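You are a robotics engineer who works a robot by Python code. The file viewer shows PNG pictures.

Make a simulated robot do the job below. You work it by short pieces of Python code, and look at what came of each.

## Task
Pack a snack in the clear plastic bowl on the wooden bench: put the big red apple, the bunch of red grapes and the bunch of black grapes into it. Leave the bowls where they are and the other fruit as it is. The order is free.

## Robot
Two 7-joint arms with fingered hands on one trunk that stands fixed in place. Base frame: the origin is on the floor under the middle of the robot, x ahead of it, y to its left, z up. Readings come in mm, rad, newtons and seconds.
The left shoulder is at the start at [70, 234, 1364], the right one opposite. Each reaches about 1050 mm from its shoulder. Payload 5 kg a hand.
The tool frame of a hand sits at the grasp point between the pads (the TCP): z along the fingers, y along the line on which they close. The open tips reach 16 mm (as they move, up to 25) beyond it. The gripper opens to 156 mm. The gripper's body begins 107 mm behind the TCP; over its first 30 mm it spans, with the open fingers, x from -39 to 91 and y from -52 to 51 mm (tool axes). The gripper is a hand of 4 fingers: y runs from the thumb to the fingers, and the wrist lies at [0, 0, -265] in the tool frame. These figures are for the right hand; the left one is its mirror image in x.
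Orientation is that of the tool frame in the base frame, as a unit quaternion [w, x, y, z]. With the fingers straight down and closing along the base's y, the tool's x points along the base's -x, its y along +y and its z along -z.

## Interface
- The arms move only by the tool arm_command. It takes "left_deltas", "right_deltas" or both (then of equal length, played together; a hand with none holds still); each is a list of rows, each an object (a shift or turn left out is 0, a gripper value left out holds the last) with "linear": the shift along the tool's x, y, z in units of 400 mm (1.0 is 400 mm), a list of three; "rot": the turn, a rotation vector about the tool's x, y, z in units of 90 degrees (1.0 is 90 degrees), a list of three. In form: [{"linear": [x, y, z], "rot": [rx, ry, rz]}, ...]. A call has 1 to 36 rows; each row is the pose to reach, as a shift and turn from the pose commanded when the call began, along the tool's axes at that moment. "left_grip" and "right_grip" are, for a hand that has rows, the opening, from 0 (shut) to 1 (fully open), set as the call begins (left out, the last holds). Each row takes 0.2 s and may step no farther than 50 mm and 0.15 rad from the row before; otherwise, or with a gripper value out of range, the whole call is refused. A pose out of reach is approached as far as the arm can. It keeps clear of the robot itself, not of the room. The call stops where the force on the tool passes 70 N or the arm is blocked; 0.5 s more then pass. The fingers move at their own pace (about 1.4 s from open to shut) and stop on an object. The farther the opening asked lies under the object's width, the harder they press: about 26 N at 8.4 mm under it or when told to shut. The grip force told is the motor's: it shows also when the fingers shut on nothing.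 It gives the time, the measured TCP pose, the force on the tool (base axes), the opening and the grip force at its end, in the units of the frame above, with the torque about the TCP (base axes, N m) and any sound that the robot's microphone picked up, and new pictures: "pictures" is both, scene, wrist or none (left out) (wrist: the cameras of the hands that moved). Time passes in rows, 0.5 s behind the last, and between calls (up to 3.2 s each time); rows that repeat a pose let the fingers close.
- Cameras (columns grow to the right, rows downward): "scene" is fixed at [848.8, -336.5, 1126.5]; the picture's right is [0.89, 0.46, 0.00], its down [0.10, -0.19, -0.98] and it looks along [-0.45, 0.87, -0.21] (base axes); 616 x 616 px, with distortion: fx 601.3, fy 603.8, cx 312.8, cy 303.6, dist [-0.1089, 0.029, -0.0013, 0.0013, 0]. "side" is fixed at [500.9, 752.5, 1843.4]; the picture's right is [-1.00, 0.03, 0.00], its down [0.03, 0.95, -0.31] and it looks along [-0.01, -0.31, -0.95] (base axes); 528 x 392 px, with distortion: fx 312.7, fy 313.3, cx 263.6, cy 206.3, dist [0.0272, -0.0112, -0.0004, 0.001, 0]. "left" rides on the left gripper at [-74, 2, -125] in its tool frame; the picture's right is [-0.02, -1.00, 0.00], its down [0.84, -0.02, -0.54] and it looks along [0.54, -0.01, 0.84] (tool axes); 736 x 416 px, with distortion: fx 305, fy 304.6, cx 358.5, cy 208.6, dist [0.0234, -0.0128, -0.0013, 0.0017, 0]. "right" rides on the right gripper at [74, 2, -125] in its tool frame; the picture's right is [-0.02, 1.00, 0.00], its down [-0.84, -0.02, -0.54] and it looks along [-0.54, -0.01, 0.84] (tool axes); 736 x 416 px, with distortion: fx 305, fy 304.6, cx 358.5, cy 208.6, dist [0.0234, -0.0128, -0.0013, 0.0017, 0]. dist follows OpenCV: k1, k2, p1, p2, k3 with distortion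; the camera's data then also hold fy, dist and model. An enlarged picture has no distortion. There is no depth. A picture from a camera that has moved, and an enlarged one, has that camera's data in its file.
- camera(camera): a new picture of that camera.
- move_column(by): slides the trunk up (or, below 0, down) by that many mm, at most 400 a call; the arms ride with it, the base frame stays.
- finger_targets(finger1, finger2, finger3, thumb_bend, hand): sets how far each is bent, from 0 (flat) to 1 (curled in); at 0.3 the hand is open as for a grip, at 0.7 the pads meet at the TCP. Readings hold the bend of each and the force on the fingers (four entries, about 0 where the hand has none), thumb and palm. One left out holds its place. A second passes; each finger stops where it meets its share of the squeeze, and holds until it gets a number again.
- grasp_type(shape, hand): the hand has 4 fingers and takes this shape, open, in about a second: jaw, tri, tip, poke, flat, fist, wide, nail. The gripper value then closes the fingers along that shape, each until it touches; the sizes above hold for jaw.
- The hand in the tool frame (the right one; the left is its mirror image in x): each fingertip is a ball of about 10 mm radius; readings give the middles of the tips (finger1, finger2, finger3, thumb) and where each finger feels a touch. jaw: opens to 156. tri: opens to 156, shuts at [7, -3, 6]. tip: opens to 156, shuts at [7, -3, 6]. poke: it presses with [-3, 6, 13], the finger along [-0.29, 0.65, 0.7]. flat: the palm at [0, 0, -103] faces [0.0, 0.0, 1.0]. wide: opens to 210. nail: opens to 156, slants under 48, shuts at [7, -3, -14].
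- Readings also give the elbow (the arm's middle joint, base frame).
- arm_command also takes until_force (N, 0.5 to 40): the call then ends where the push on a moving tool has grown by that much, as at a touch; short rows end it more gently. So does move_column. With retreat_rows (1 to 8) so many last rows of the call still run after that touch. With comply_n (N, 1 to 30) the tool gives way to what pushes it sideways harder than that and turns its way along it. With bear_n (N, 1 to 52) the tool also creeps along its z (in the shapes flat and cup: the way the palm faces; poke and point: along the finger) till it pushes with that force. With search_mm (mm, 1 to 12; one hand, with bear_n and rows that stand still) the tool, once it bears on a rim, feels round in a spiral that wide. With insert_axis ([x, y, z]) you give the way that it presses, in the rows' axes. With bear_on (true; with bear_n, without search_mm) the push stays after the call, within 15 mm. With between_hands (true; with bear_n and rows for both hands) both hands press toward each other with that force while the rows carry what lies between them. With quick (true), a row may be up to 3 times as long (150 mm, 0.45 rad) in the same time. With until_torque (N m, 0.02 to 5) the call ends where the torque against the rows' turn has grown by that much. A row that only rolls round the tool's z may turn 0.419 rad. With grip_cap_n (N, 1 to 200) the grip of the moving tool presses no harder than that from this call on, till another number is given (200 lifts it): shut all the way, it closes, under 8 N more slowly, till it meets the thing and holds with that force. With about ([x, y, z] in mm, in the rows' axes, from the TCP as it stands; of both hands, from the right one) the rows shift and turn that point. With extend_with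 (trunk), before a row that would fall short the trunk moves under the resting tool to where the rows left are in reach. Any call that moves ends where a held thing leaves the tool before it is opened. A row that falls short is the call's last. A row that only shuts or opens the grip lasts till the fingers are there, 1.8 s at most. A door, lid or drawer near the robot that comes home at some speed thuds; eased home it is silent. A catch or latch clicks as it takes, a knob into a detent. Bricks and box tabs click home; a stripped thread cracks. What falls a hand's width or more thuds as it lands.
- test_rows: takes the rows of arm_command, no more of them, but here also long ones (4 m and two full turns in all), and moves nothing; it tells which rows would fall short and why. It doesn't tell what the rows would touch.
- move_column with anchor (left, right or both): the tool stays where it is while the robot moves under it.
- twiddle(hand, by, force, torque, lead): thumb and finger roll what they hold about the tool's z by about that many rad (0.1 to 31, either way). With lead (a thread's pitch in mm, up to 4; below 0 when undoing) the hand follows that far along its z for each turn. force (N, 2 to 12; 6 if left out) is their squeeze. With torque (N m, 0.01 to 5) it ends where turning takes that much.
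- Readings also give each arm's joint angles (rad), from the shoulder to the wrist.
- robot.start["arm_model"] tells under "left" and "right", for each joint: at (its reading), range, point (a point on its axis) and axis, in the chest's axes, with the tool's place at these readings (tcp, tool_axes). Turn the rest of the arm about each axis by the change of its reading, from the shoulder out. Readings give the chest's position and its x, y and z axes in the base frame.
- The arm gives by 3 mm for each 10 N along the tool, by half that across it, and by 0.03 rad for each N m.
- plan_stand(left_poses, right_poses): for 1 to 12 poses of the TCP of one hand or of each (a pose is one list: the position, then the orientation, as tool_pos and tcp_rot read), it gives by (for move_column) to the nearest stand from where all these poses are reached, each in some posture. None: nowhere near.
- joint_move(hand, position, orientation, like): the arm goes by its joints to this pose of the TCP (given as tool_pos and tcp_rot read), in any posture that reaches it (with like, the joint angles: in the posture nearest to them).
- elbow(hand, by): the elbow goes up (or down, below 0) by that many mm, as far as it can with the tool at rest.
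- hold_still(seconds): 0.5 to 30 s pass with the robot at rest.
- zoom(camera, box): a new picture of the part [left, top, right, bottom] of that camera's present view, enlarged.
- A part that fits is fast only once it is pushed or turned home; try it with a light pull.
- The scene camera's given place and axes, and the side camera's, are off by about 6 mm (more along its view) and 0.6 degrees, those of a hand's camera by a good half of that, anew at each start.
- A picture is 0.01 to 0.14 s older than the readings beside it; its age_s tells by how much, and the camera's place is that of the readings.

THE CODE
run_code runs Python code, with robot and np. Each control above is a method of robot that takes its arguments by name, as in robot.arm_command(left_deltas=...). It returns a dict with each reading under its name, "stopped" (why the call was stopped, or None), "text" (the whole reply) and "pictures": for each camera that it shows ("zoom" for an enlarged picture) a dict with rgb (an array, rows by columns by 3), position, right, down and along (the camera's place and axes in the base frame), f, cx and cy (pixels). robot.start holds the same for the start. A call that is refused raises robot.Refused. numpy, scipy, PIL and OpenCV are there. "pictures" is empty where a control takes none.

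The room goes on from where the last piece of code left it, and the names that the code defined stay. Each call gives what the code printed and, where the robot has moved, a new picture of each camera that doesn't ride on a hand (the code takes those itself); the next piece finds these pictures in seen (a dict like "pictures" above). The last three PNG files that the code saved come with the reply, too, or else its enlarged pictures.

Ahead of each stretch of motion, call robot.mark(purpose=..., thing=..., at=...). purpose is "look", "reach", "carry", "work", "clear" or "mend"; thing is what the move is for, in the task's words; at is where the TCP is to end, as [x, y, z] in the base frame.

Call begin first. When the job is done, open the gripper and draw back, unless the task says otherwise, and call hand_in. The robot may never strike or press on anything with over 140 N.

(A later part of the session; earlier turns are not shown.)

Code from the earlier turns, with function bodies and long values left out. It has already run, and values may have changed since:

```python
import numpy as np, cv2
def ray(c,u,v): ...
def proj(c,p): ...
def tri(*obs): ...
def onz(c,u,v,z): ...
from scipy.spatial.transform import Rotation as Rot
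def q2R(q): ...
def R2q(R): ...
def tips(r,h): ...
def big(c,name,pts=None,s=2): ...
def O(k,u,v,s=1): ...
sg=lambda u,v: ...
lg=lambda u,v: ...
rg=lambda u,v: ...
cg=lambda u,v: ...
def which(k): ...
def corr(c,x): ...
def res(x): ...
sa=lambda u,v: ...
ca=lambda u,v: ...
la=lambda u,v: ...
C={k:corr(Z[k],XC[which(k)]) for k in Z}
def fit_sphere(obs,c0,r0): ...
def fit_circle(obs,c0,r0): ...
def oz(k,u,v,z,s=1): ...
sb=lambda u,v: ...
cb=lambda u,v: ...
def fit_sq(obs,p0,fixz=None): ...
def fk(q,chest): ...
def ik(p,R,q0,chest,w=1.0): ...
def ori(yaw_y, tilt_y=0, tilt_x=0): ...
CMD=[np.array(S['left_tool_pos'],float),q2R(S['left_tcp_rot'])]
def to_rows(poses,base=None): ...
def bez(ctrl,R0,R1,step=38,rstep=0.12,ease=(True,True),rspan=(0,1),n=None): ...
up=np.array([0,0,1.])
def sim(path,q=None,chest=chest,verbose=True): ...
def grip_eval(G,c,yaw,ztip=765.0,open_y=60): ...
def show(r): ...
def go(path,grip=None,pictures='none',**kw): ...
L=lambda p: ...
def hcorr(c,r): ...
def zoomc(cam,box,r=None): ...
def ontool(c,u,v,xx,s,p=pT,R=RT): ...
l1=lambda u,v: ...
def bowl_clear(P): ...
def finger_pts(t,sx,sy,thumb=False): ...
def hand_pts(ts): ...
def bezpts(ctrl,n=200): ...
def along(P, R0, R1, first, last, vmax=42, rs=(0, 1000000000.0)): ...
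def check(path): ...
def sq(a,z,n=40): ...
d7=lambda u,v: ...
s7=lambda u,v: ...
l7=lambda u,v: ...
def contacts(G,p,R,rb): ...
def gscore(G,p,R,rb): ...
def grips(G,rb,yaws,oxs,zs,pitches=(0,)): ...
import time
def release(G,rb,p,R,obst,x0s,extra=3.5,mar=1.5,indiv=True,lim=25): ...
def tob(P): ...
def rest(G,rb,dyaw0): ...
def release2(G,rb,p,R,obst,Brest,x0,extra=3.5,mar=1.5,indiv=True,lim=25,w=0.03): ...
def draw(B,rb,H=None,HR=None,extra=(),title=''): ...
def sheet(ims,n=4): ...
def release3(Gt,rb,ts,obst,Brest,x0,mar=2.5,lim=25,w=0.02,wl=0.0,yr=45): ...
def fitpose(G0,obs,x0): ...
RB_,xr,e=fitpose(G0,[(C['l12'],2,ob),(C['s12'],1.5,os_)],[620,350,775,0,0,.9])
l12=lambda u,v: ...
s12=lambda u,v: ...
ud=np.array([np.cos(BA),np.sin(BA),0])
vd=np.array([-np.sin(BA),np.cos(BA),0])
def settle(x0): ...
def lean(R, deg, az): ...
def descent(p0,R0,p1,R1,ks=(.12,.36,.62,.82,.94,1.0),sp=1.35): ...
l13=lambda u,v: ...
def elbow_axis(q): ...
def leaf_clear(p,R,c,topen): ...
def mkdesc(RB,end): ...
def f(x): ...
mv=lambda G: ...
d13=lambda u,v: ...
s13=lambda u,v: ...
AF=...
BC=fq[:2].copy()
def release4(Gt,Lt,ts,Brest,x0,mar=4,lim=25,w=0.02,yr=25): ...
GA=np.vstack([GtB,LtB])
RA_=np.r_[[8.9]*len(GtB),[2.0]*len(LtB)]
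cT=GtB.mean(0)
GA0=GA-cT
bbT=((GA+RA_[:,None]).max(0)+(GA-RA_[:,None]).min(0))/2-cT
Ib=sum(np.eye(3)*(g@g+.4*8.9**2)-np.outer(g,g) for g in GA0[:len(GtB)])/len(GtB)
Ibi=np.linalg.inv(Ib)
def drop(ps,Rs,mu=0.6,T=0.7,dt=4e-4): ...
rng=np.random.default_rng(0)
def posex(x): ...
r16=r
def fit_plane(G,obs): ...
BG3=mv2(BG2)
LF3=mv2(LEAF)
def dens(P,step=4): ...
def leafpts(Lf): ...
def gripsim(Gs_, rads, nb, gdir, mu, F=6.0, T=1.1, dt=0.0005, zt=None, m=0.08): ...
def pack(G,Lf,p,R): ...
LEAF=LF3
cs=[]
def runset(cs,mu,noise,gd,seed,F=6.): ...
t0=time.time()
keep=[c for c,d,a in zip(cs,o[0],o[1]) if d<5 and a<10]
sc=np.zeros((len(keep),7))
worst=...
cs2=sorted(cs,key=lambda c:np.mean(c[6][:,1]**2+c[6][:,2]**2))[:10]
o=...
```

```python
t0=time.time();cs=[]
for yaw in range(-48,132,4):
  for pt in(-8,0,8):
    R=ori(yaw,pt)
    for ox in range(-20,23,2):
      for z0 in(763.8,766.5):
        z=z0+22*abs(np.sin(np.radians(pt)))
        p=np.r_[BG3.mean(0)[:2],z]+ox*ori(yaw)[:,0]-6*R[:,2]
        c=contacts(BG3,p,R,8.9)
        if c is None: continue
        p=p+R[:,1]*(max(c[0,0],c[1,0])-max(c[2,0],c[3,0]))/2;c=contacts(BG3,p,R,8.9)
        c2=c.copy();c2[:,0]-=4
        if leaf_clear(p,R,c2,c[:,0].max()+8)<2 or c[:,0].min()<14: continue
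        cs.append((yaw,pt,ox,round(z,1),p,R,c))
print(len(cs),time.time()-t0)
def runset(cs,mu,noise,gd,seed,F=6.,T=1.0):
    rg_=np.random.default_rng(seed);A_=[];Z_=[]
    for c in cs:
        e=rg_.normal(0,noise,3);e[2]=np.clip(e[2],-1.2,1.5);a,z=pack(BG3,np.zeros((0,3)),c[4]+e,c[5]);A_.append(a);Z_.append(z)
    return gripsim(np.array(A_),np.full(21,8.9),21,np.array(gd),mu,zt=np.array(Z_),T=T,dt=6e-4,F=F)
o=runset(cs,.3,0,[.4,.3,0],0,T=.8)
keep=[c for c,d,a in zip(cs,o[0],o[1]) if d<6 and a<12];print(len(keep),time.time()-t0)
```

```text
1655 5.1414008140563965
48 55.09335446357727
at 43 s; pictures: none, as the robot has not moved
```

```python
t0=time.time();tests=((.25,[-.5,.3,0]),(.25,[.5,-.3,0]),(.3,[-.5,-.4,0]),(.3,[.5,.4,0]),(.2,[0,0,0]),(.35,[.6,0,0]),(.5,[0,.5,0]),(.4,[0,-.5,0]),(.3,[0,0,0]),(.3,[-.6,0,0]))
sc=np.zeros((len(keep),len(tests)));worst=np.zeros(len(keep))
for i,(mu,gd) in enumerate(tests):
    o=runset(keep,mu,1.3,gd,i+1);bad=(o[0]>8)|(o[1]>15);sc[:,i]=bad;worst+=np.minimum(o[0],8)/len(tests)
order=np.lexsort((worst,sc.sum(1)))
for i in order[:26]:
    c=keep[i];c2=c[6].copy();c2[:,0]-=4;print(i,c[:4],'fails',int(sc[i].sum()),'move',worst[i].round(1),'leaf',round(leaf_clear(c[4],c[5],c2,c[6][:,0].max()+8)),c[6][:,0].round(),c[6][:,3],c[6][:,1].round(1),c[6][:,2].round(1))
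print(time.time()-t0)
```

```text
29 (120, -8, -10, np.float64(766.9)) fails 0 move 4.3 leaf 18 [35. 58. 58. 36.] [20. 17.  0.  5.] [ 0.3  0.  -0.   0.7] [-0.2  0.2 -0.4  0.4]
5 (108, 0, -8, np.float64(763.8)) fails 1 move 1.9 leaf 5 [34. 59. 59. 42.] [20. 17.  0.  5.] [ 0.8 -0.4 -0.6  0.2] [ 0.1  0.1 -0.4  0.2]
7 (108, 0, -6, np.float64(763.8)) fails 1 move 1.9 leaf 3 [36. 58. 58. 46.] [20. 17.  0.  1.] [ 0.7 -0.5 -0.7  0.9] [ 0.1  0.1 -0.4  0.2]
6 (108, 0, -8, np.float64(766.5)) fails 1 move 2.1 leaf 5 [34. 60. 60. 40.] [20. 17.  0.  5.] [ 0.5 -0.4 -0.6  0.2] [-0.3  0.3 -0.3  0.3]
13 (112, 0, -8, np.float64(763.8)) fails 1 move 3.0 leaf 9 [37. 59. 59. 42.] [20. 17.  0.  5.] [ 0.7 -0.6 -0.4  0.3] [ 0.1  0.1 -0.4  0.2]
37 (124, -8, -10, np.float64(766.9)) fails 1 move 4.0 leaf 21 [34. 58. 58. 36.] [20. 15.  0.  5.] [0.6 0.3 0.1 0.8] [ 0.3  0.2 -0.5  0.4]
38 (124, -8, -10, np.float64(769.6)) fails 1 move 4.3 leaf 22 [33. 58. 58. 31.] [20. 15.  0.  5.] [0.3 0.3 0.1 0.8] [-0.1  0.3 -0.3  0.6]
21 (116, -8, -8, np.float64(766.9)) fails 1 move 4.6 leaf 12 [37. 58. 58. 38.] [20. 17.  0.  5.] [ 0.3 -0.7 -0.3  0.5] [-0.2  0.2 -0.4  0.5]
31 (120, -8, -8, np.float64(766.9)) fails 1 move 5.0 leaf 16 [37. 58. 58. 38.] [20. 15.  0.  5.] [ 0.6  0.3 -0.2  0.6] [ 0.3  0.1 -0.4  0.5]
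39 (124, -8, -8, np.float64(766.9)) fails 1 move 5.0 leaf 20 [36. 58. 58. 39.] [20. 15.  0.  5.] [0.5 0.2 0.  0.7] [ 0.4  0.2 -0.4  0.4]
32 (120, -8, -8, np.float64(769.6)) fails 1 move 5.6 leaf 16 [36. 58. 58. 34.] [20. 15.  0.  5.] [ 0.2  0.3 -0.1  0.6] [-0.1  0.3 -0.3  0.6]
9 (108, 8, -6, np.float64(766.9)) fails 2 move 2.4 leaf 3 [38. 58. 58. 44.] [20. 17.  0.  1.] [ 0.7 -0.6 -0.7  0.9] [ 0.2  0.4 -0.2  0.3]
16 (112, 8, -8, np.float64(766.9)) fails 2 move 2.8 leaf 9 [39. 59. 59. 39.] [20. 17.  0.  5.] [ 0.7 -0.6 -0.4  0.3] [ 0.2  0.4 -0.2  0.2]
33 (120, 0, -10, np.float64(763.8)) fails 2 move 5.5 leaf 19 [38. 58. 58. 39.] [20. 17.  0.  5.] [ 0.7 -0.   0.   0.6] [ 0.1  0.2 -0.4  0.2]
17 (112, 8, -8, np.float64(769.6)) fails 3 move 3.0 leaf 9 [39. 58. 58. 37.] [20. 17.  0.  5.] [ 0.7 -0.3 -0.4  0.3] [ 0.3  0.  -0.   0.4]
4 (108, 0, -10, np.float64(766.5)) fails 3 move 3.5 leaf 7 [32. 61. 61. 39.] [19. 17.  0.  5.] [ 0.5 -0.3 -0.5  0.3] [-0.4  0.3 -0.3  0.3]
28 (120, -8, -12, np.float64(766.9)) fails 3 move 4.5 leaf 20 [32. 59. 59. 35.] [20. 17.  0.  5.] [ 0.4 -0.7  0.1  0.8] [-0.3  0.2 -0.5  0.4]
26 (116, 0, -8, np.float64(763.8)) fails 3 move 5.1 leaf 13 [39. 58. 58. 41.] [20. 17.  0.  5.] [ 0.6 -0.8 -0.3  0.4] [ 0.1  0.1 -0.4  0.2]
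19 (116, -8, -10, np.float64(766.9)) fails 3 move 5.2 leaf 14 [33. 60. 60. 38.] [20. 17.  0.  5.] [ 0.4 -0.6 -0.2  0.6] [-0.2  0.2 -0.4  0.4]
30 (120, -8, -10, np.float64(769.6)) fails 3 move 5.5 leaf 18 [35. 58. 58. 32.] [19. 17.  0.  5.] [ 0.3  0.  -0.   0.7] [-0.1  0.3 -0.3  0.6]
45 (128, -8, -10, np.float64(766.9)) fails 3 move 5.6 leaf 25 [32. 57. 57. 35.] [20. 15.  0.  5.] [ 0.6  0.1 -0.1  0.9] [ 0.4  0.2 -0.1  0.4]
27 (116, 0, -8, np.float64(766.5)) fails 3 move 5.9 leaf 13 [39. 58. 58. 39.] [20. 17.  0.  5.] [ 0.6 -0.8 -0.3  0.4] [ 0.2  0.3 -0.3  0.3]
34 (120, 0, -10, np.float64(766.5)) fails 3 move 5.9 leaf 19 [38. 58. 58. 37.] [20. 17.  0.  5.] [ 0.7 -0.   0.   0.6] [ 0.2  0.3 -0.3  0.3]
3 (108, 0, -10, np.float64(763.8)) fails 4 move 3.8 leaf 7 [30. 60. 60. 41.] [20. 17.  0.  5.] [ 0.6 -0.3 -0.5  0.3] [-0.4  0.1 -0.4  0.2]
12 (112, 0, -10, np.float64(766.5)) fails 4 move 4.1 leaf 11 [34. 61. 61. 39.] [20. 17.  0.  5.] [ 0.5 -0.5 -0.3  0.4] [-0.3  0.3 -0.3  0.3]
15 (112, 0, -6, np.float64(763.8)) fails 4 move 4.3 leaf 7 [39. 58. 58. 42.] [20. 17.  0.  5.] [ 0.6 -0.7 -0.5  0.2] [ 0.1  0.1 -0.4  0.2]
32.105318784713745
at 43 s; pictures: none, as the robot has not moved
```

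```python
RB2=ori(109);pB2=np.r_[BG3.mean(0)[:2],765]-7.6*RB2[:,0]-6*RB2[:,2]
c=contacts(BG3,pB2,RB2,8.9);pB2=pB2+RB2[:,1]*(c[1,0]-c[2,0])/2;c=contacts(BG3,pB2,RB2,8.9);print(L(pB2),c.round(1))
GtB=(BG3-pB2)@RB2+[0,-.5,-.5];LtB=(LF3-pB2)@RB2+[0,-.5,-.5]
def setbunch():
    global GA,RA_,cT,GA0,bbT,Ib,Ibi
    GA=np.vstack([GtB,LtB]);RA_=np.r_[[8.9]*len(GtB),[2.0]*len(LtB)];cT=GtB.mean(0);GA0=GA-cT
    bbT=((GA+RA_[:,None]).max(0)+(GA-RA_[:,None]).min(0))/2-cT
    Ib=sum(np.eye(3)*(g@g+.4*8.9**2)-np.outer(g,g) for g in GA0[:len(GtB)])/len(GtB);Ibi=np.linalg.inv(Ib)
setbunch()
t0=time.time();cand=[]
for yaw in range(-20,140,14):
    for uv in((-28,28),(-32,5),(-15,28),(33,-8),(-30,-8)):
        R0_=ori(yaw);B0=np.r_[BC,0]+uv[0]*ud+uv[1]*vd+(GtB-cT)@R0_.T
        o=release4(GtB,LtB,[41,63,63,47],B0,[uv[0]*.6,uv[1]*.6,875,yaw,0,0],lim=22,yr=7,w=.025)
        if o['ok']>-.3: cand.append(o)
allf=[];allt=[]
for mu in(.4,.6,.9,.6):
    cf,Rf=drop([o['p']+rng.normal(0,1.2,3)*[1,1,0]+[0,0,1] for o in cand],[o['R'] for o in cand],mu=mu,T=0.5)
    allf.append(np.maximum(cf[:,2],(cf+Rf@bbT)[:,2]));allt.append([(c_+GA0@R_.T)[:,2].max() for c_,R_ in zip(cf,Rf)])
allf=np.array(allf);allt=np.array(allt);ims=[]
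for i in np.argsort(allf.mean(0))[:12]:
    o=cand[i];print(i,o['x'].round(),'rel com',round(o['com']),'final',allf[:,i].round(),'top',allt[:,i].round())
    im=draw(o['B'],8.9,o['H'],o['HR'],[(RB_,(190,240,190))],str(i))
    for b in tob(o['Lf']): cv2.circle(im,(int(180+1.8*b[0]),int(180-1.8*b[1])),3,(0,120,0),-1)
    ims.append(im)
sheet(ims);print(time.time()-t0)
```

```text
[425.8, 676.1, 771.0] [[35.2  0.8  0.2 20. ]
 [59.3 -0.5  0.2 17. ]
 [59.3 -0.6 -0.4  0. ]
 [41.3  0.2  0.3  5. ]]
53 [ 30.  -3. 834. 118.   8.   9.] rel com 833 final [810. 813. 812. 812.] top [843. 850. 846. 847.]
58 [ 31.   0. 837. 127.  -3.  11.] rel com 835 final [814. 813. 811. 810.] top [842. 842. 844. 844.]
4 [-30. -13. 848. -22. -13.   1.] rel com 844 final [811. 814. 814. 812.] top [846. 852. 849. 850.]
33 [ 38. -11. 849.  59.  -3.  -6.] rel com 846 final [817. 808. 819. 808.] top [874. 859. 871. 859.]
48 [ 30.  -5. 835. 113.   8.   7.] rel com 834 final [813. 813. 814. 813.] top [851. 850. 849. 849.]
43 [ 31. -11. 840.  99.   2.   6.] rel com 838 final [813. 814. 818. 814.] top [852. 855. 861. 851.]
9 [-29. -13. 847.  -1.  -3.   8.] rel com 844 final [806. 808. 841. 808.] top [843. 845. 858. 846.]
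38 [ 39. -10. 849.  74.  -4.  -5.] rel com 846 final [819. 818. 816. 815.] top [876. 875. 873. 872.]
28 [ 39. -15. 849.  55.  -3.  -6.] rel com 846 final [811. 814. 821. 823.] top [864. 869. 875. 878.]
8 [ 25. -11. 845. -13. -14. -14.] rel com 840 final [810. 813. 840. 814.] top [846. 847. 855. 847.]
3 [ 24.  -9. 842. -25. -11. -15.] rel com 838 final [814. 814. 835. 823.] top [842. 842. 848. 841.]
57 [ -9.  25. 847. 127.   4.  -5.] rel com 845 final [822. 822. 822. 822.] top [845. 845. 845. 846.]
36.5500864982605
at 43 s; pictures: a.png
```

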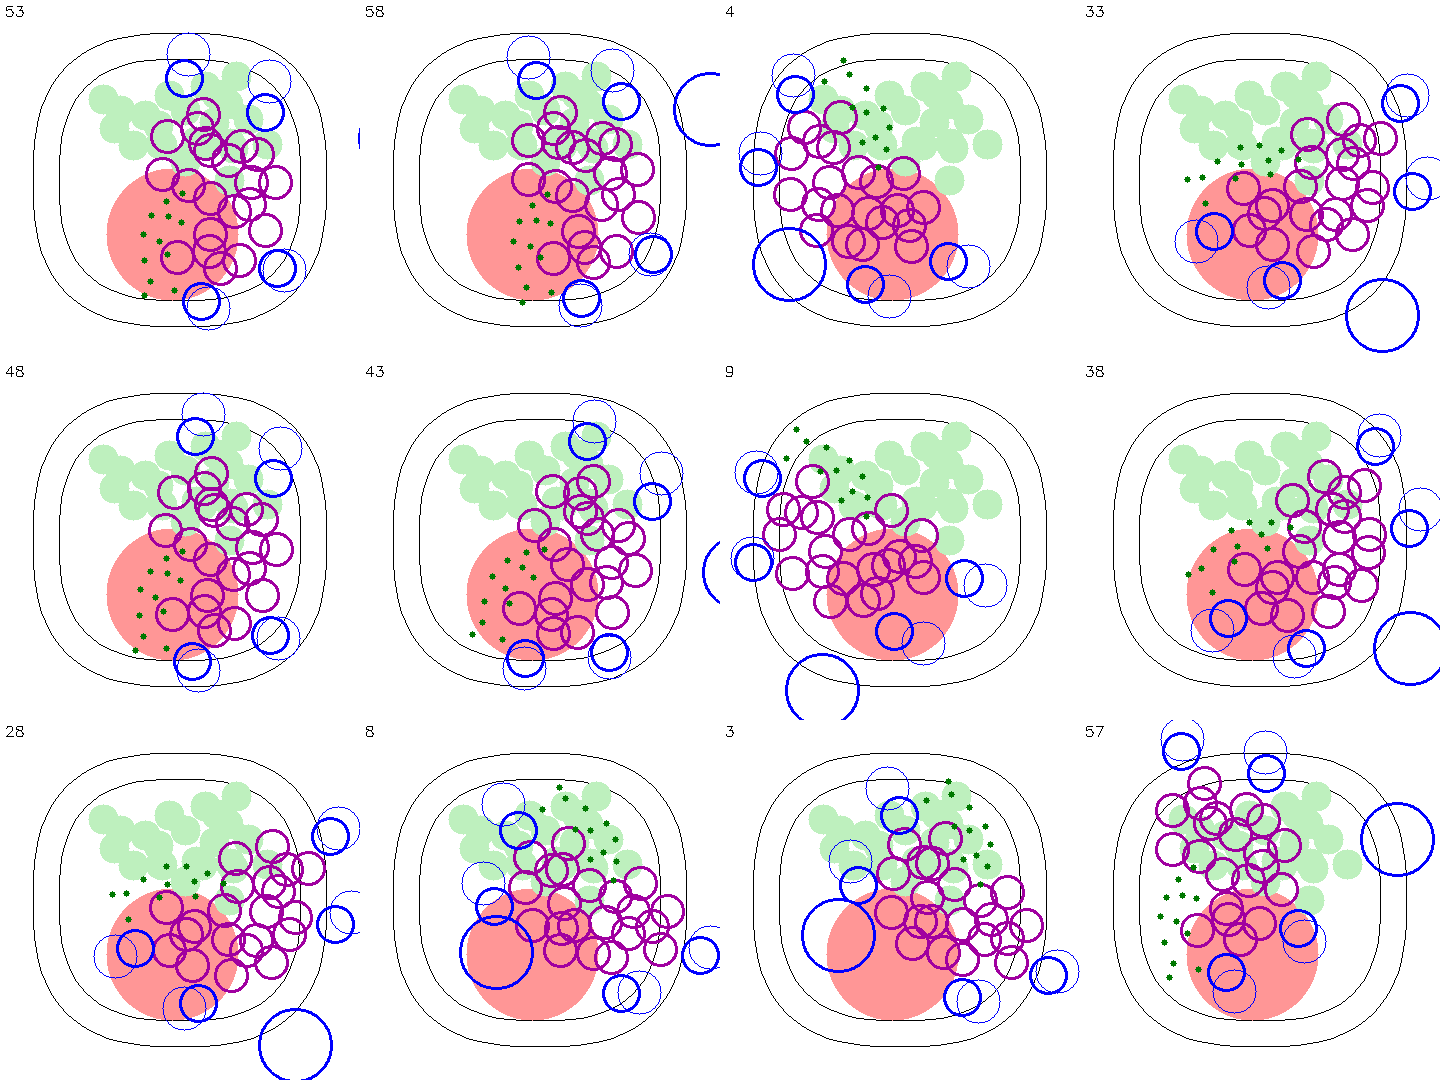

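```python
def grey_clear(P):
    r_=np.linalg.norm(P[:,:2]-[481.5,842.2],axis=1);z=P[:,2];a=np.interp(z,[751,760,775,795,815,820],[45,60,72,79,81,82])
    return np.where(z<820,r_-a,np.hypot(np.maximum(r_-82,0),z-820))
CMD[0]=np.array(r16['left_tool_pos'],float);CMD[1]=q2R(r16['left_tcp_rot'])
c0=CMD[0].copy();rv=Rot.from_matrix(CMD[1].T@RB2).as_rotvec();print(np.linalg.norm(rv))
end=pB2+0.8*up
kr=[.02,.08,.18,.29,.40,.51,.62,.73,.84,.94,1,1,1,1]
zz=[803,809,812,813,813,813,812,810,806,800,792,783,775.5,end[2]]
kx=[0,0,0,0,.05,.1,.2,.35,.55,.8,1,1,1,1]
path=[(np.r_[(c0+(end-c0)*k)[:2],z],CMD[1]@Rot.from_rotvec(rv*a).as_matrix()) for a,z,k in zip(kr,zz,kx)]
check(path)
for j,(p,R) in enumerate(path):
    HP,HR=hand_pts(np.minimum(np.array([22,26,15,22])+12*(j+1)-6,65.5));H=p+HP@R.T
    print(j,'berries',round(float((np.linalg.norm(H[:,None]-BG3,axis=2)-8.9-HR[:,None]).min())),'leaf',round(float((np.linalg.norm(H[:,None]-leafpts(LF3),axis=2)-HR[:,None]).min())),'grey',round(float((grey_clear(H)-HR).min())),end=' | ')
q,E=sim(path,q=r16['left_joint angles'])
```

```text
1.2920008940359906
rows 14 max step 9.0 max turn 0.142
0 berries 3 leaf 21 grey 36 | 1 berries 13 leaf 24 grey 29 | 2 berries 22 leaf 24 grey 20 | 3 berries 28 leaf 26 grey 15 | 4 berries 27 leaf 27 grey 16 | 5 berries 27 leaf 26 grey 19 | 6 berries 26 leaf 25 grey 15 | 7 berries 26 leaf 22 grey 11 | 8 berries 21 leaf 19 grey 10 | 9 berries 14 leaf 16 grey 11 | 10 berries 7 leaf 12 grey 14 | 11 berries 4 leaf 8 grey 15 | 12 berries 3 leaf 7 grey 15 | 13 berries 4 leaf 7 grey 15 | n 14 err 0.0 q [-0.255  0.851  0.179  1.461  0.886 -1.381  1.698] 
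 post d [ 82.  81.  82.  83.  85.  88.  91.  94.  99. 104. 108. 110. 113. 114.]
at 43 s; pictures: none, as the robot has not moved
```

```python
robot.mark(purpose='mend',thing='bunch of black grapes',at=L(pB2))
r=go(path,grip=0.725,pictures='none');r18=r
p18=np.array(r['left_tool_pos']);R18=q2R(r['left_tcp_rot'])
print(contacts(BG3,p18,R18,8.9).round(1),L(p18-pB2))
C['l18']=zoomc('left',[160,40,580,300],r)
big(C['l18'],'a.png',list(BG3),2)
```

```text
stopped None t 46.1
  tool_pos [424.8, 676.9, 772.4]
  contact_force [-0.8, 0.8, 0.2]
  wrist_torque [0.01, 0.02, 0.01]
  width 112.0
  grip_force 0.2
  bend [0.41, 0.41, 0.41, 0.42]
  finger forces [0.1, 0.1, 0.0, 0.1, 0.0, 0.0]
  fingertips [[-22.2, 65.6, 6.4], [22.0, 65.6, 7.4], [21.5, -66.2, 7.3], [-22.6, -66.1, 7.5]]
  joint angles [-0.265, 0.855, 0.178, 1.464, 0.89, -1.375, 1.703]
  elbow [39.6, 501.8, 1139.6]
  chest [0.3, 0.8, 1366.3] right [451.4, 30.8, 1098.1] [-0.3, 0.3, 0.1]
  pose err [-1.   0.8  0.6] [-0.02  0.11  0.11]
[[34.6  0.4 -0.3 20. ]
 [57.4 -0.5  0.3 17. ]
 [60.4 -0.6 -0.3  0. ]
 [42.1  0.2  0.3  5. ]] [-1.0, 0.8, 1.4]
at 46 s; pictures: scene, side, a.png
```

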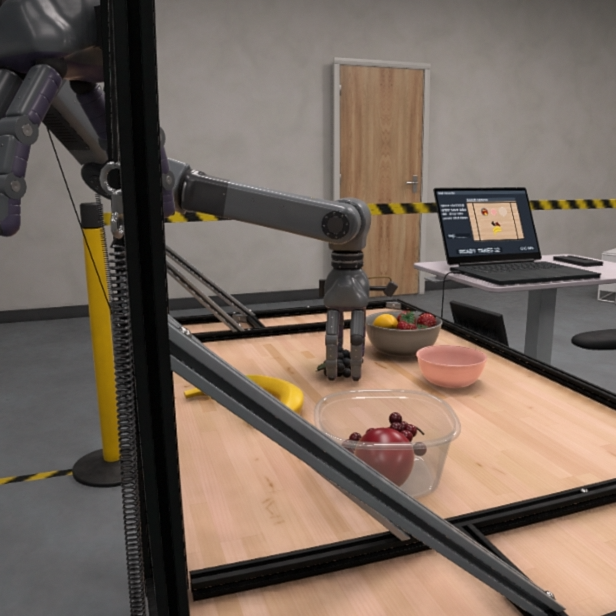

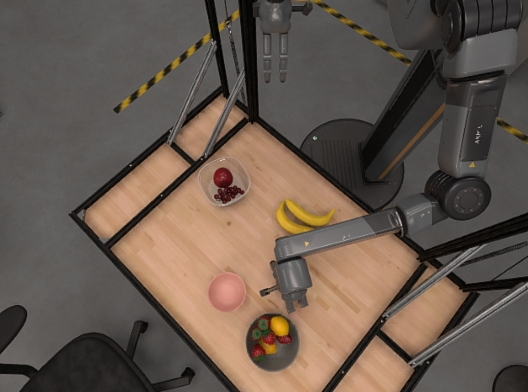

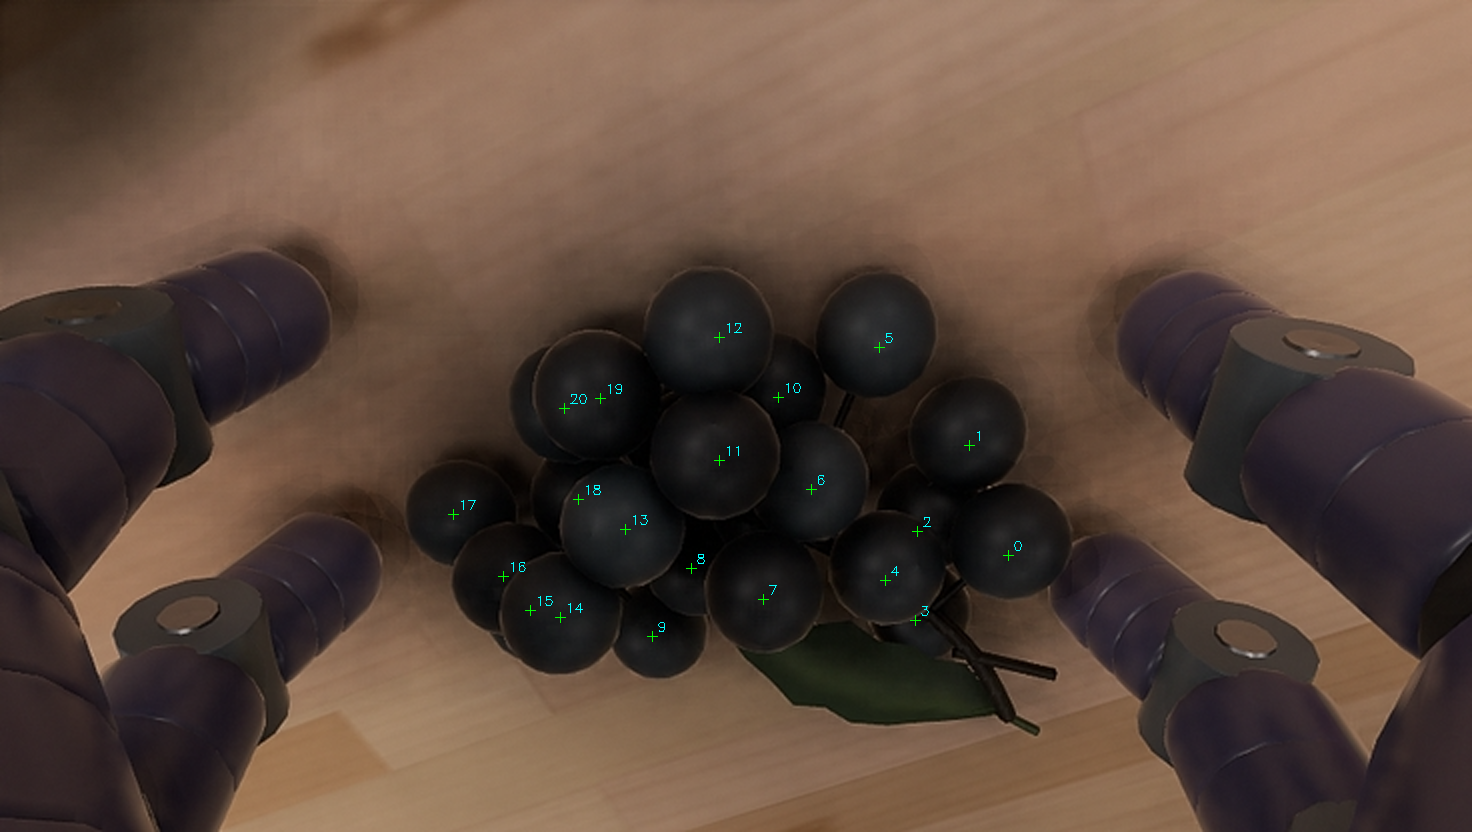

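```python
mv3=fit_plane(BG3,[(C['l18'],2,{12:(709,331),5:(876,334),19:(597,394),11:(715,454),6:(809,481),1:(968,432),0:(1011,540),4:(887,567),7:(764,591),13:(622,525),14:(560,612),17:(460,513),9:(659,633)})])
BG4=mv3(BG3);LF4=mv3(LF3)
pw=np.r_[BG4.mean(0)[:2],765.5]-7.6*R18[:,0]-6*R18[:,2]
c=contacts(BG4,pw,R18,8.9);pw=pw+R18[:,1]*(c[1,0]-c[2,0])/2;print('shift',L(pw-p18),contacts(BG4,pw,R18,8.9).round(1))
sh=pw-p18;sh[2]=-0.5
tgt=CMD[0]+sh*0.85
r=go([(tgt,CMD[1].copy())]*13,grip=0.0,grip_cap_n=10,pictures='none');r19=r
C['l19']=zoomc('left',[160,40,580,300],r);C['s19']=zoomc('scene',[300,310,400,410])
big(C['l19'],'a.png',list(BG4),2);big(C['s19'],'b.png',None,1.5)
```

```text
[1.137 0.405 0.033] 0.6710967568627701
shift [1.9, 0.3, -0.9] [[33.8  0.5 -0.3 20. ]
 [59.  -0.4  0.2 17. ]
 [59.  -0.7 -0.3  0. ]
 [41.2  0.2  0.3  5. ]]
stopped None t 49.2
  tool_pos [427.2, 676.5, 773.0]
  contact_force [-0.2, -0.7, 0.9]
  wrist_torque [-0.03, 0.05, 0.02]
  width 64.5
  grip_force 10.3
  bend [0.59, 0.48, 0.48, 0.55]
  finger forces [6.5, 7.4, 6.4, 0.0, 7.3, 0.0]
  fingertips [[-21.4, 30.3, 6.0], [22.0, 53.2, 5.6], [22.7, -52.0, 6.5], [-21.1, -37.1, 6.3]]
  joint angles [-0.26, 0.855, 0.176, 1.463, 0.892, -1.377, 1.703]
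  elbow [40.7, 503.3, 1140.5]
  chest [0.2, 0.5, 1366.3] right [452.2, 29.8, 1098.0] [0.6, -0.2, -0.4]
  >> left_touch: [[-19.2, 25.6, 3.7], [18.9, 48.2, 8.9], [22.2, -46.4, 7.8], [-21.5, -31.7, 9.4]]
  pose err [-0.2  0.1  1.6] [-0.02  0.11  0.11]
at 49 s; pictures: scene, side, a.png, b.png
```

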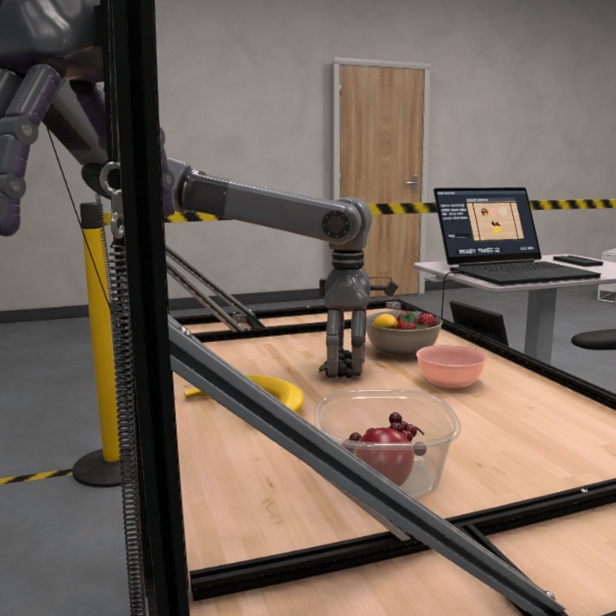

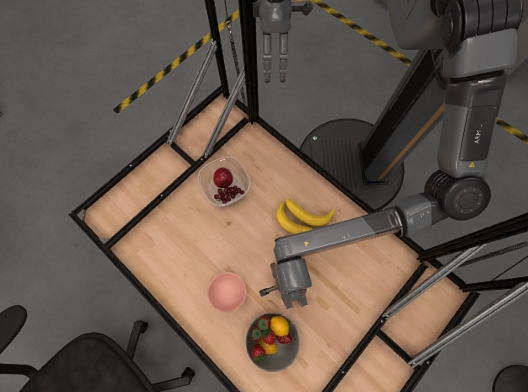

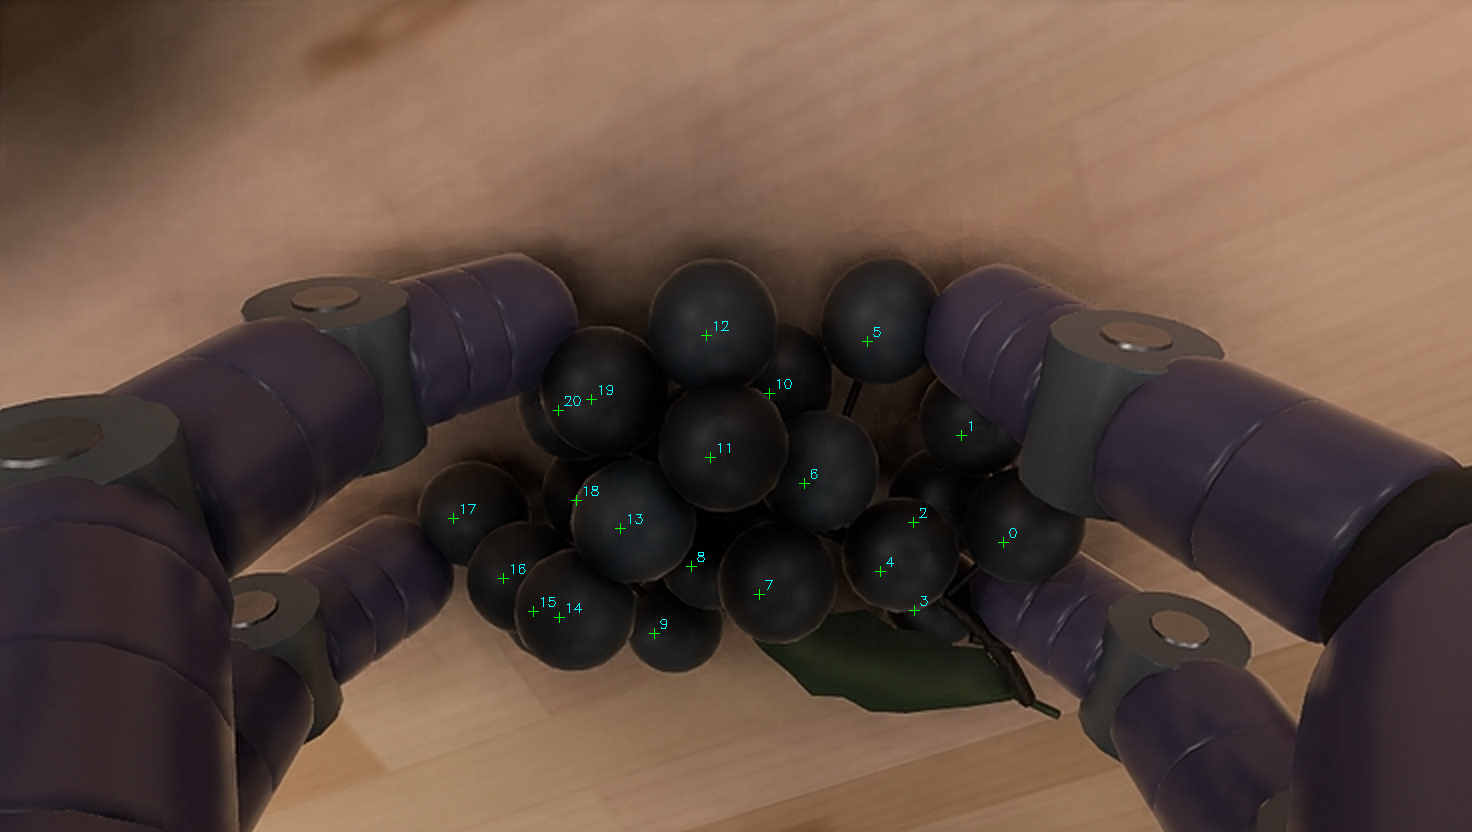

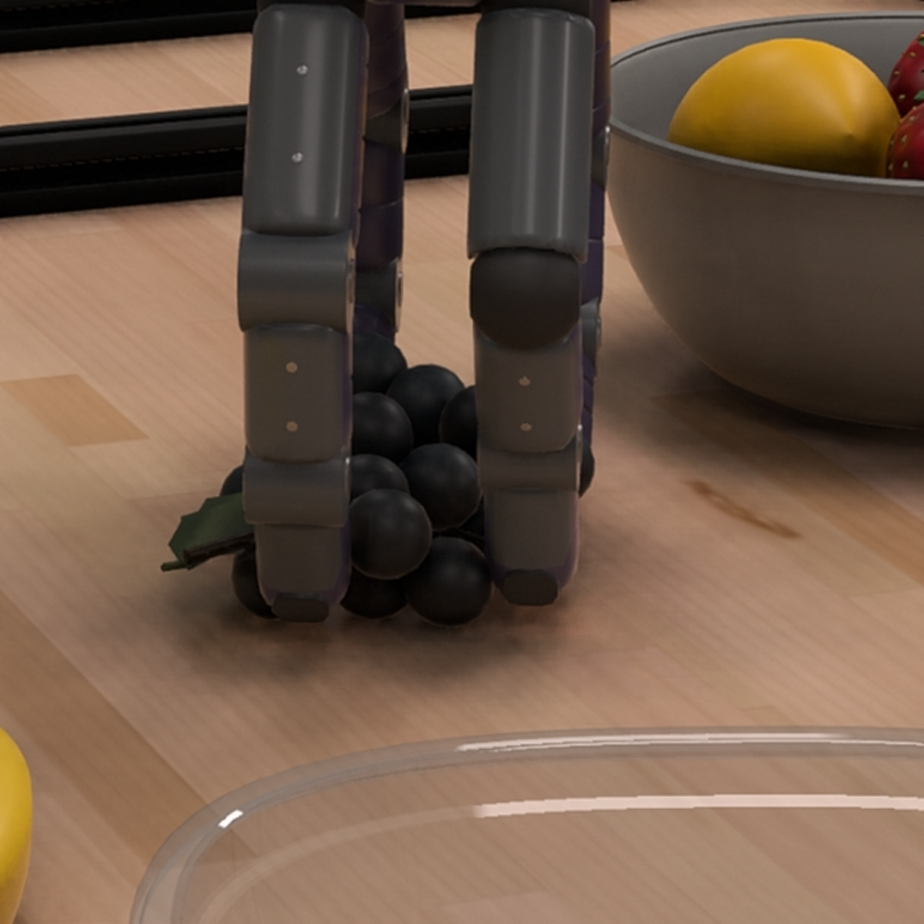

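```python
robot.mark(purpose='carry',thing='bunch of black grapes',at=L(np.r_[BC,0]+30*ud-3*vd+834*up))
c0=CMD[0].copy()
path=[(c0+np.array([.15*h,-.1*h,h]),CMD[1].copy()) for h in(2,6,12,19,25)]
r=go(path,pictures='none');r20=r
p20=np.array(r['left_tool_pos']);R20=q2R(r['left_tcp_rot'])
C['l20']=zoomc('left',[160,40,580,300],r);C['s20']=zoomc('scene',[300,300,400,400])
big(C['l20'],'a.png',None,2);big(C['s20'],'b.png',None,1.5)
```

```text
stopped None t 50.5
  tool_pos [431.3, 675.0, 796.1]
  contact_force [-0.4, -0.5, -1.0]
  wrist_torque [-0.02, 0.01, 0.0]
  width 64.4
  grip_force 9.6
  bend [0.59, 0.48, 0.48, 0.55]
  finger forces [7.4, 7.5, 6.8, 0.0, 8.1, 0.1]
  fingertips [[-21.4, 30.3, 6.0], [22.0, 53.2, 5.6], [22.7, -52.0, 6.5], [-22.3, -36.5, 6.2]]
  joint angles [-0.283, 0.867, 0.218, 1.518, 0.899, -1.422, 1.721]
  elbow [41.2, 505.0, 1145.8]
  chest [0.1, 0.6, 1366.3] right [452.1, 29.9, 1098.0] [-0.3, -0.2, -1.0]
  >> left_touch: [[-18.6, 24.5, 4.5], [18.0, 48.6, 9.2], [21.9, -48.6, 8.4], [-22.6, -31.2, 8.8]]
  pose err [ 0.1  1.1 -0.3] [0.11 0.02 0.11]
at 51 s; pictures: scene, side, a.png, b.png
```

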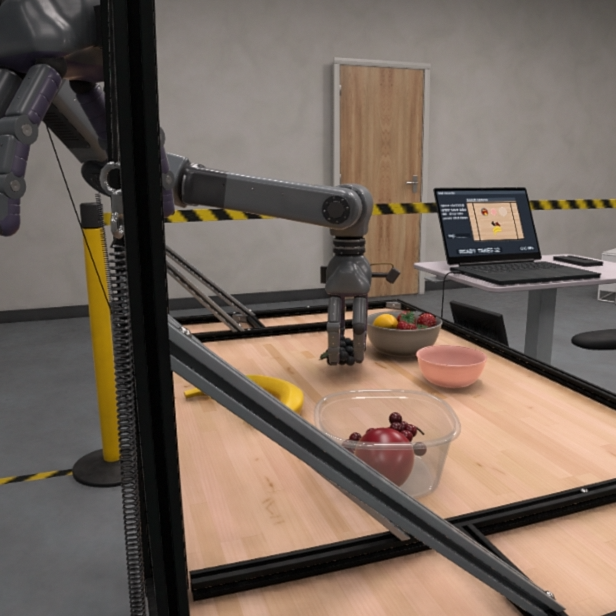

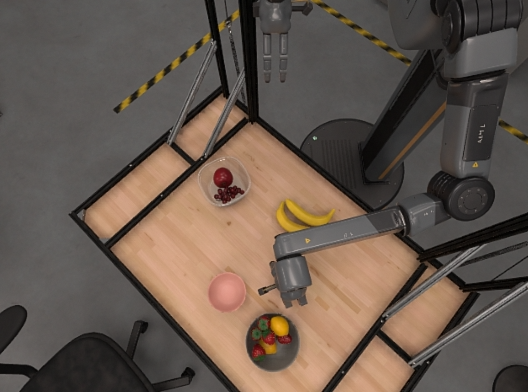

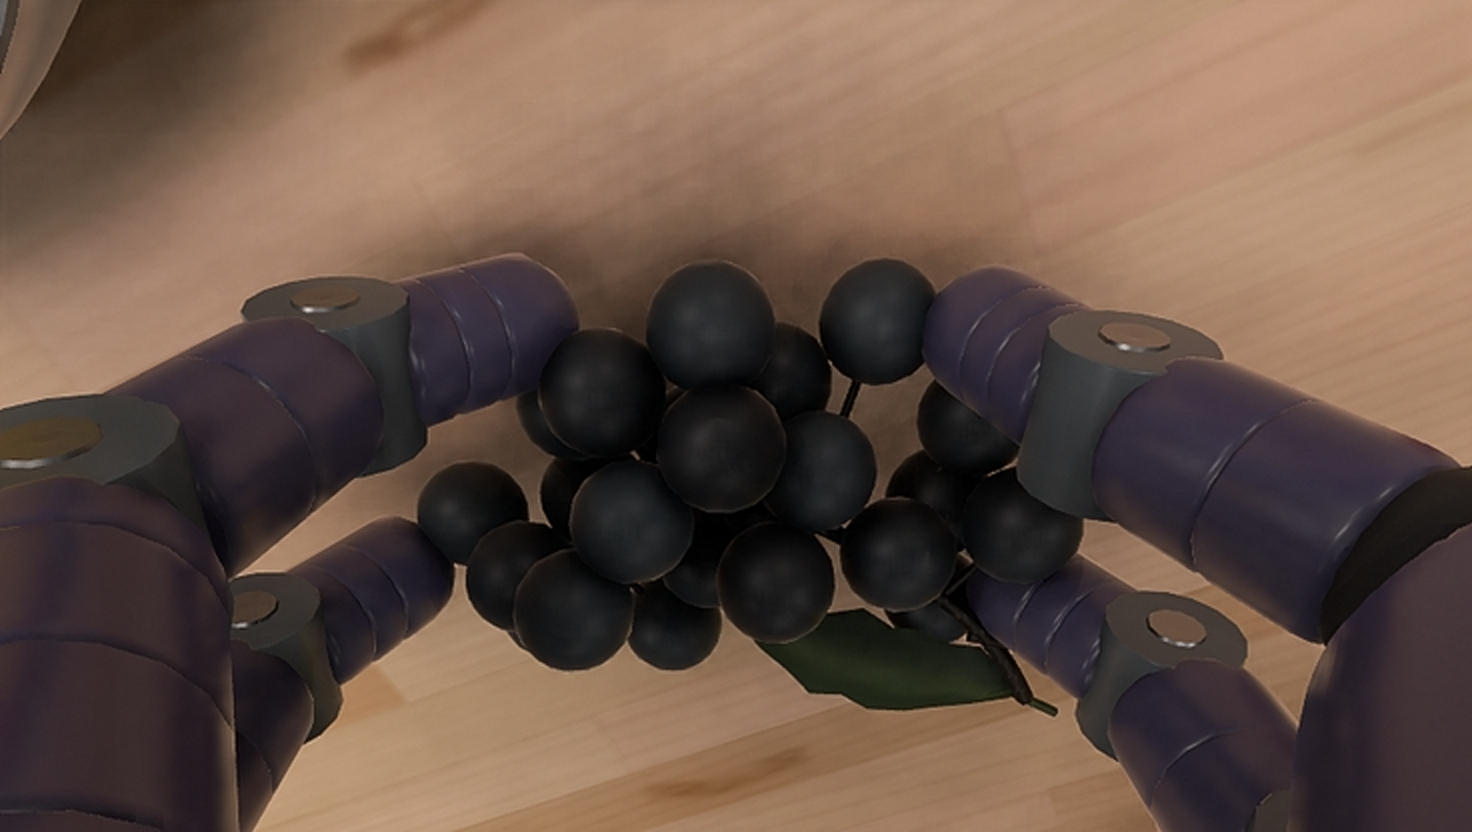

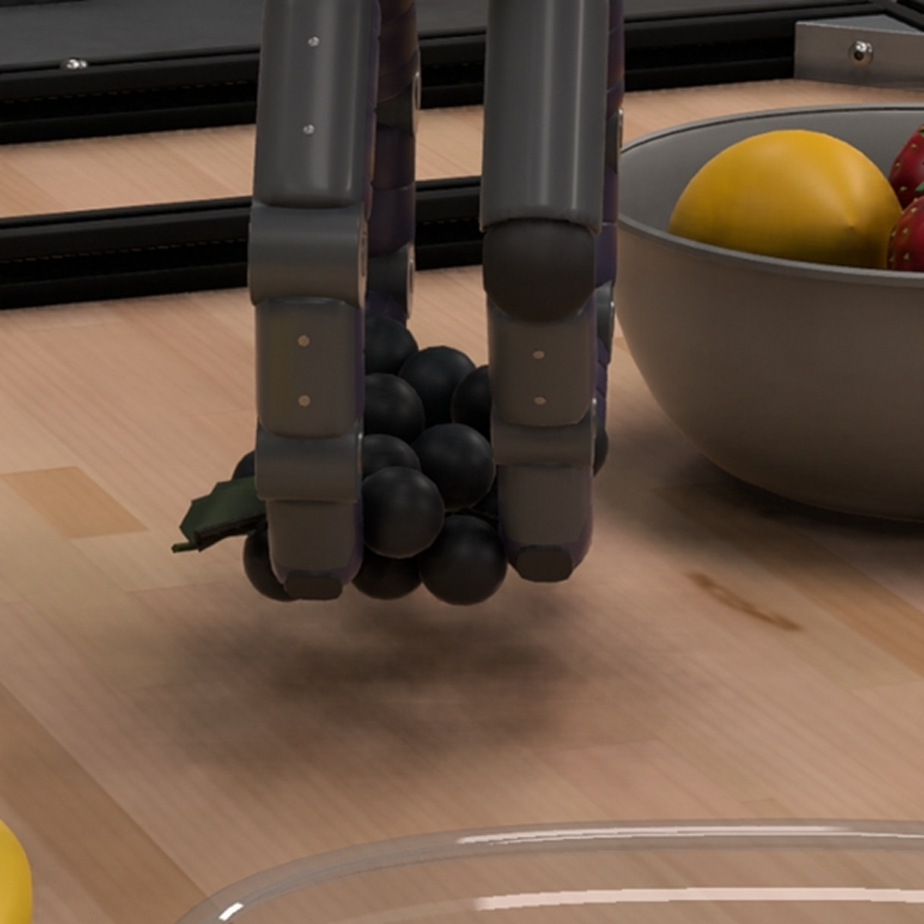

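```python
p19=np.array(r19['left_tool_pos']);R19=q2R(r19['left_tcp_rot'])
mv4=fit_plane(BG4,[(C['l19'],2,{12:(713,324),5:(881,321),19:(604,391),11:(723,447),6:(819,469),0:(1024,526),4:(900,553),7:(778,581),13:(633,521),14:(575,610),17:(473,512),9:(675,627)})])
GtB=(mv4(BG4)-p19)@R19;LtB=(mv4(LF4)-p19)@R19;setbunch()
TS=[40,62,62,46]
print('needed openings',contacts(mv4(BG4),p19,R19,8.9)[:,0].round(),[contacts(mv4(BG4)-up*h,p19,R19,8.9)[:,0].round().tolist() for h in(3,6,9)])
opts=[]
for yaw in (112,120,128):
    for uv,w in(((33,-8),.025),((40,-10),.02),((38,-18),.02),((42,-2),.03)):
        R0_=ori(yaw);B0=np.r_[BC,0]+uv[0]*ud+uv[1]*vd+(GtB-cT)@R0_.T
        o=release4(GtB,LtB,TS,B0,[28,-3,860,yaw,3,8],lim=18,yr=4,w=w,mar=4)
        if o['ok']>-.3: opts.append(o)
F=[];Tb=[]
for mu in(.4,.5,.6,.7,.9,1.0):
    cf,Rf=drop([o['p']+rng.normal(0,1.5,3)*[1,1,0]+[0,0,1.5] for o in opts],[o['R'] for o in opts],mu=mu,T=0.55)
    F.append(np.maximum(cf[:,2],(cf+Rf@bbT)[:,2]));Tb.append([(c_+GA0@R_.T)[:,2].max() for c_,R_ in zip(cf,Rf)])
F=np.array(F);Tb=np.array(Tb)
for j,o in enumerate(opts): print(j,o['x'].round(),round(o['com']),'middle',F[:,j].round(),'top',Tb[:,j].round())
```

```text
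[ 2.726 -1.637  0.036] 0.8801939494598656
needed openings [33. 57. 57. 50.] [[34.0, 55.0, 58.0, 46.0], [34.0, 53.0, 58.0, 38.0], [34.0, 49.0, 58.0, 34.0]]
0 [ 33.  -3. 837. 116.   6.   8.] 833 middle [811. 809. 809. 811. 811. 812.] top [849. 846. 845. 849. 849. 851.]
1 [ 33.  -3. 837. 116.   6.   8.] 833 middle [810. 811. 811. 810. 810. 812.] top [847. 849. 849. 846. 847. 850.]
2 [ 32.  -4. 837. 114.   8.   8.] 833 middle [812. 810. 812. 812. 812. 812.] top [850. 847. 851. 850. 852. 851.]
3 [ 38.  -1. 842. 116.  -4.   7.] 836 middle [811. 811. 829. 809. 809. 810.] top [848. 848. 845. 845. 846. 847.]
4 [ 33.  -2. 837. 118.   5.   8.] 833 middle [809. 811. 811. 811. 810. 810.] top [846. 849. 850. 848. 847. 847.]
5 [ 33.  -2. 837. 118.   5.   8.] 833 middle [808. 810. 809. 810. 811. 811.] top [844. 846. 845. 847. 850. 848.]
6 [ 33.  -2. 837. 118.   5.   8.] 833 middle [810. 810. 810. 810. 811. 809.] top [847. 847. 846. 848. 849. 846.]
7 [ 41.   3. 842. 123. -16.   5.] 836 middle [836. 836. 836. 834. 835. 835.] top [845. 846. 845. 846. 846. 846.]
8 [ 32.   2. 836. 124.   4.   8.] 832 middle [808. 809. 808. 809. 809. 809.] top [844. 843. 844. 843. 843. 844.]
9 [ 32.   2. 836. 124.   4.   9.] 832 middle [808. 809. 809. 820. 809. 809.] top [843. 843. 843. 847. 843. 843.]
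10 [ 42. -10. 843. 129.   7.  18.] 839 middle [824. 826. 831. 838. 835. 832.] top [874. 881. 864. 875. 865. 864.]
11 [ 43.   5. 843. 130. -18.   6.] 836 middle [836. 839. 838. 836. 838. 839.] top [846. 850. 849. 847. 850. 851.]
at 51 s; pictures: none, as the robot has not moved
```

```python
TS=[40,62,62,48]
R0_=ori(121);B0=np.r_[BC,0]+34*ud-8*vd+(GtB-cT)@R0_.T
o=release4(GtB,LtB,TS,B0,[30,0,850,121,4,8],lim=18,yr=1.5,w=.025,mar=4);print(o['x'].round(1),o['com'],o['ok'])
pRel,RRel=o['p'],o['R'];over=pRel+up*26
c0=CMD[0].copy()
P=bezpts([c0,c0+[8,-6,45],c0+[85,-95,105],over+[-45,85,55],over+[0,0,45],over])
path=along(P,CMD[1],RRel,[7,15,24],[22,10],vmax=33,rs=(20,8));check(path)
HP,HR=hand_pts([30,53,52,37])
for p,R in path:
    X=np.vstack([p+HP@R.T,p+GA@R.T]);rr=np.r_[HR,RA_];near=np.linalg.norm(X[:,:2]-BC,axis=1)<115
    print(round(float((X[:,2]-rr).min())),round(float((bowl_clear(X[near])-rr[near]).min())) if near.any() else '',end=' | ')
q,E=sim(path+[(pRel,RRel)],q=r20['left_joint angles'])
t=robot.test_rows(left_deltas=to_rows(path+[(pRel,RRel)]))['text'];print(t)
if t.startswith('every row'):
    robot.mark(purpose='carry',thing='bunch of black grapes',at=L(pRel))
    r=go(path,pictures='wrist');r21=r
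    p21=np.array(r['left_tool_pos']);R21=q2R(r['left_tcp_rot'])
    C['l21']=hcorr(r['pictures']['left'],r);C['s21']=zoomc('scene',[290,310,500,520])
    big(C['l21'],'a.png',list(p21+GtB@R21.T)+[AF[:3]]+list(sq(88,833,16)),2);big(C['s21'],'b.png',list(p21+GtB@R21.T),1.5)
```

```text
[ 31.8  -0.6 836.5 119.5   5.3   8.6] 832.5207328556638 -1.452320326222889e-07
rows 17 max step 31.5 max turn 0.023
781  | 793  | 809  | 825  | 838  | 848  | 856  | 863  | 869  | 873 65 | 876 48 | 877 46 | 876 43 | 872 38 | 862 33 | 847 28 | 838 22 | n 18 err 0.0 q [ 0.434  0.502 -0.361  1.401  0.768 -1.637  2.335] 
 post d [108. 108. 110. 117. 127. 139. 154. 170. 188. 207. 228. 248. 270. 291.
 311. 322. 323. 325.]
every row is in reach
left fingertips at the last pose, as now bent (base frame): [[662.0, 369.0, 825.0], [613.0, 367.0, 825.0], [665.0, 277.0, 841.0], [696.0, 312.0, 835.0]]
stopped None t 54.5
  tool_pos [659.6, 334.7, 862.9]
  contact_force [0.7, -0.7, 0.4]
  wrist_torque [0.03, 0.03, 0.03]
  width 63.5
  grip_force 9.6
  bend [0.59, 0.48, 0.48, 0.56]
  finger forces [8.1, 7.9, 7.6, 0.0, 8.0, 0.0]
  fingertips [[-21.4, 30.3, 6.0], [22.0, 53.2, 5.6], [22.7, -52.0, 6.5], [-22.3, -36.5, 6.2]]
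  joint angles [0.44, 0.527, -0.356, 1.454, 0.792, -1.679, 2.356]
  elbow [230.0, 396.7, 1098.0]
  chest [0.1, 0.5, 1366.2] right [452.2, 29.8, 1098.0] [-1.0, 1.1, -0.3]
  >> left_touch: [[-19.3, 24.4, 3.7], [19.0, 48.0, 8.7], [22.0, -46.7, 7.2], [-21.7, -30.6, 8.7]]
  pose err [0.5 1.5 0.4] [ 0.29 -0.02 -0.24]
at 55 s; pictures: scene, side, a.png, b.png
```

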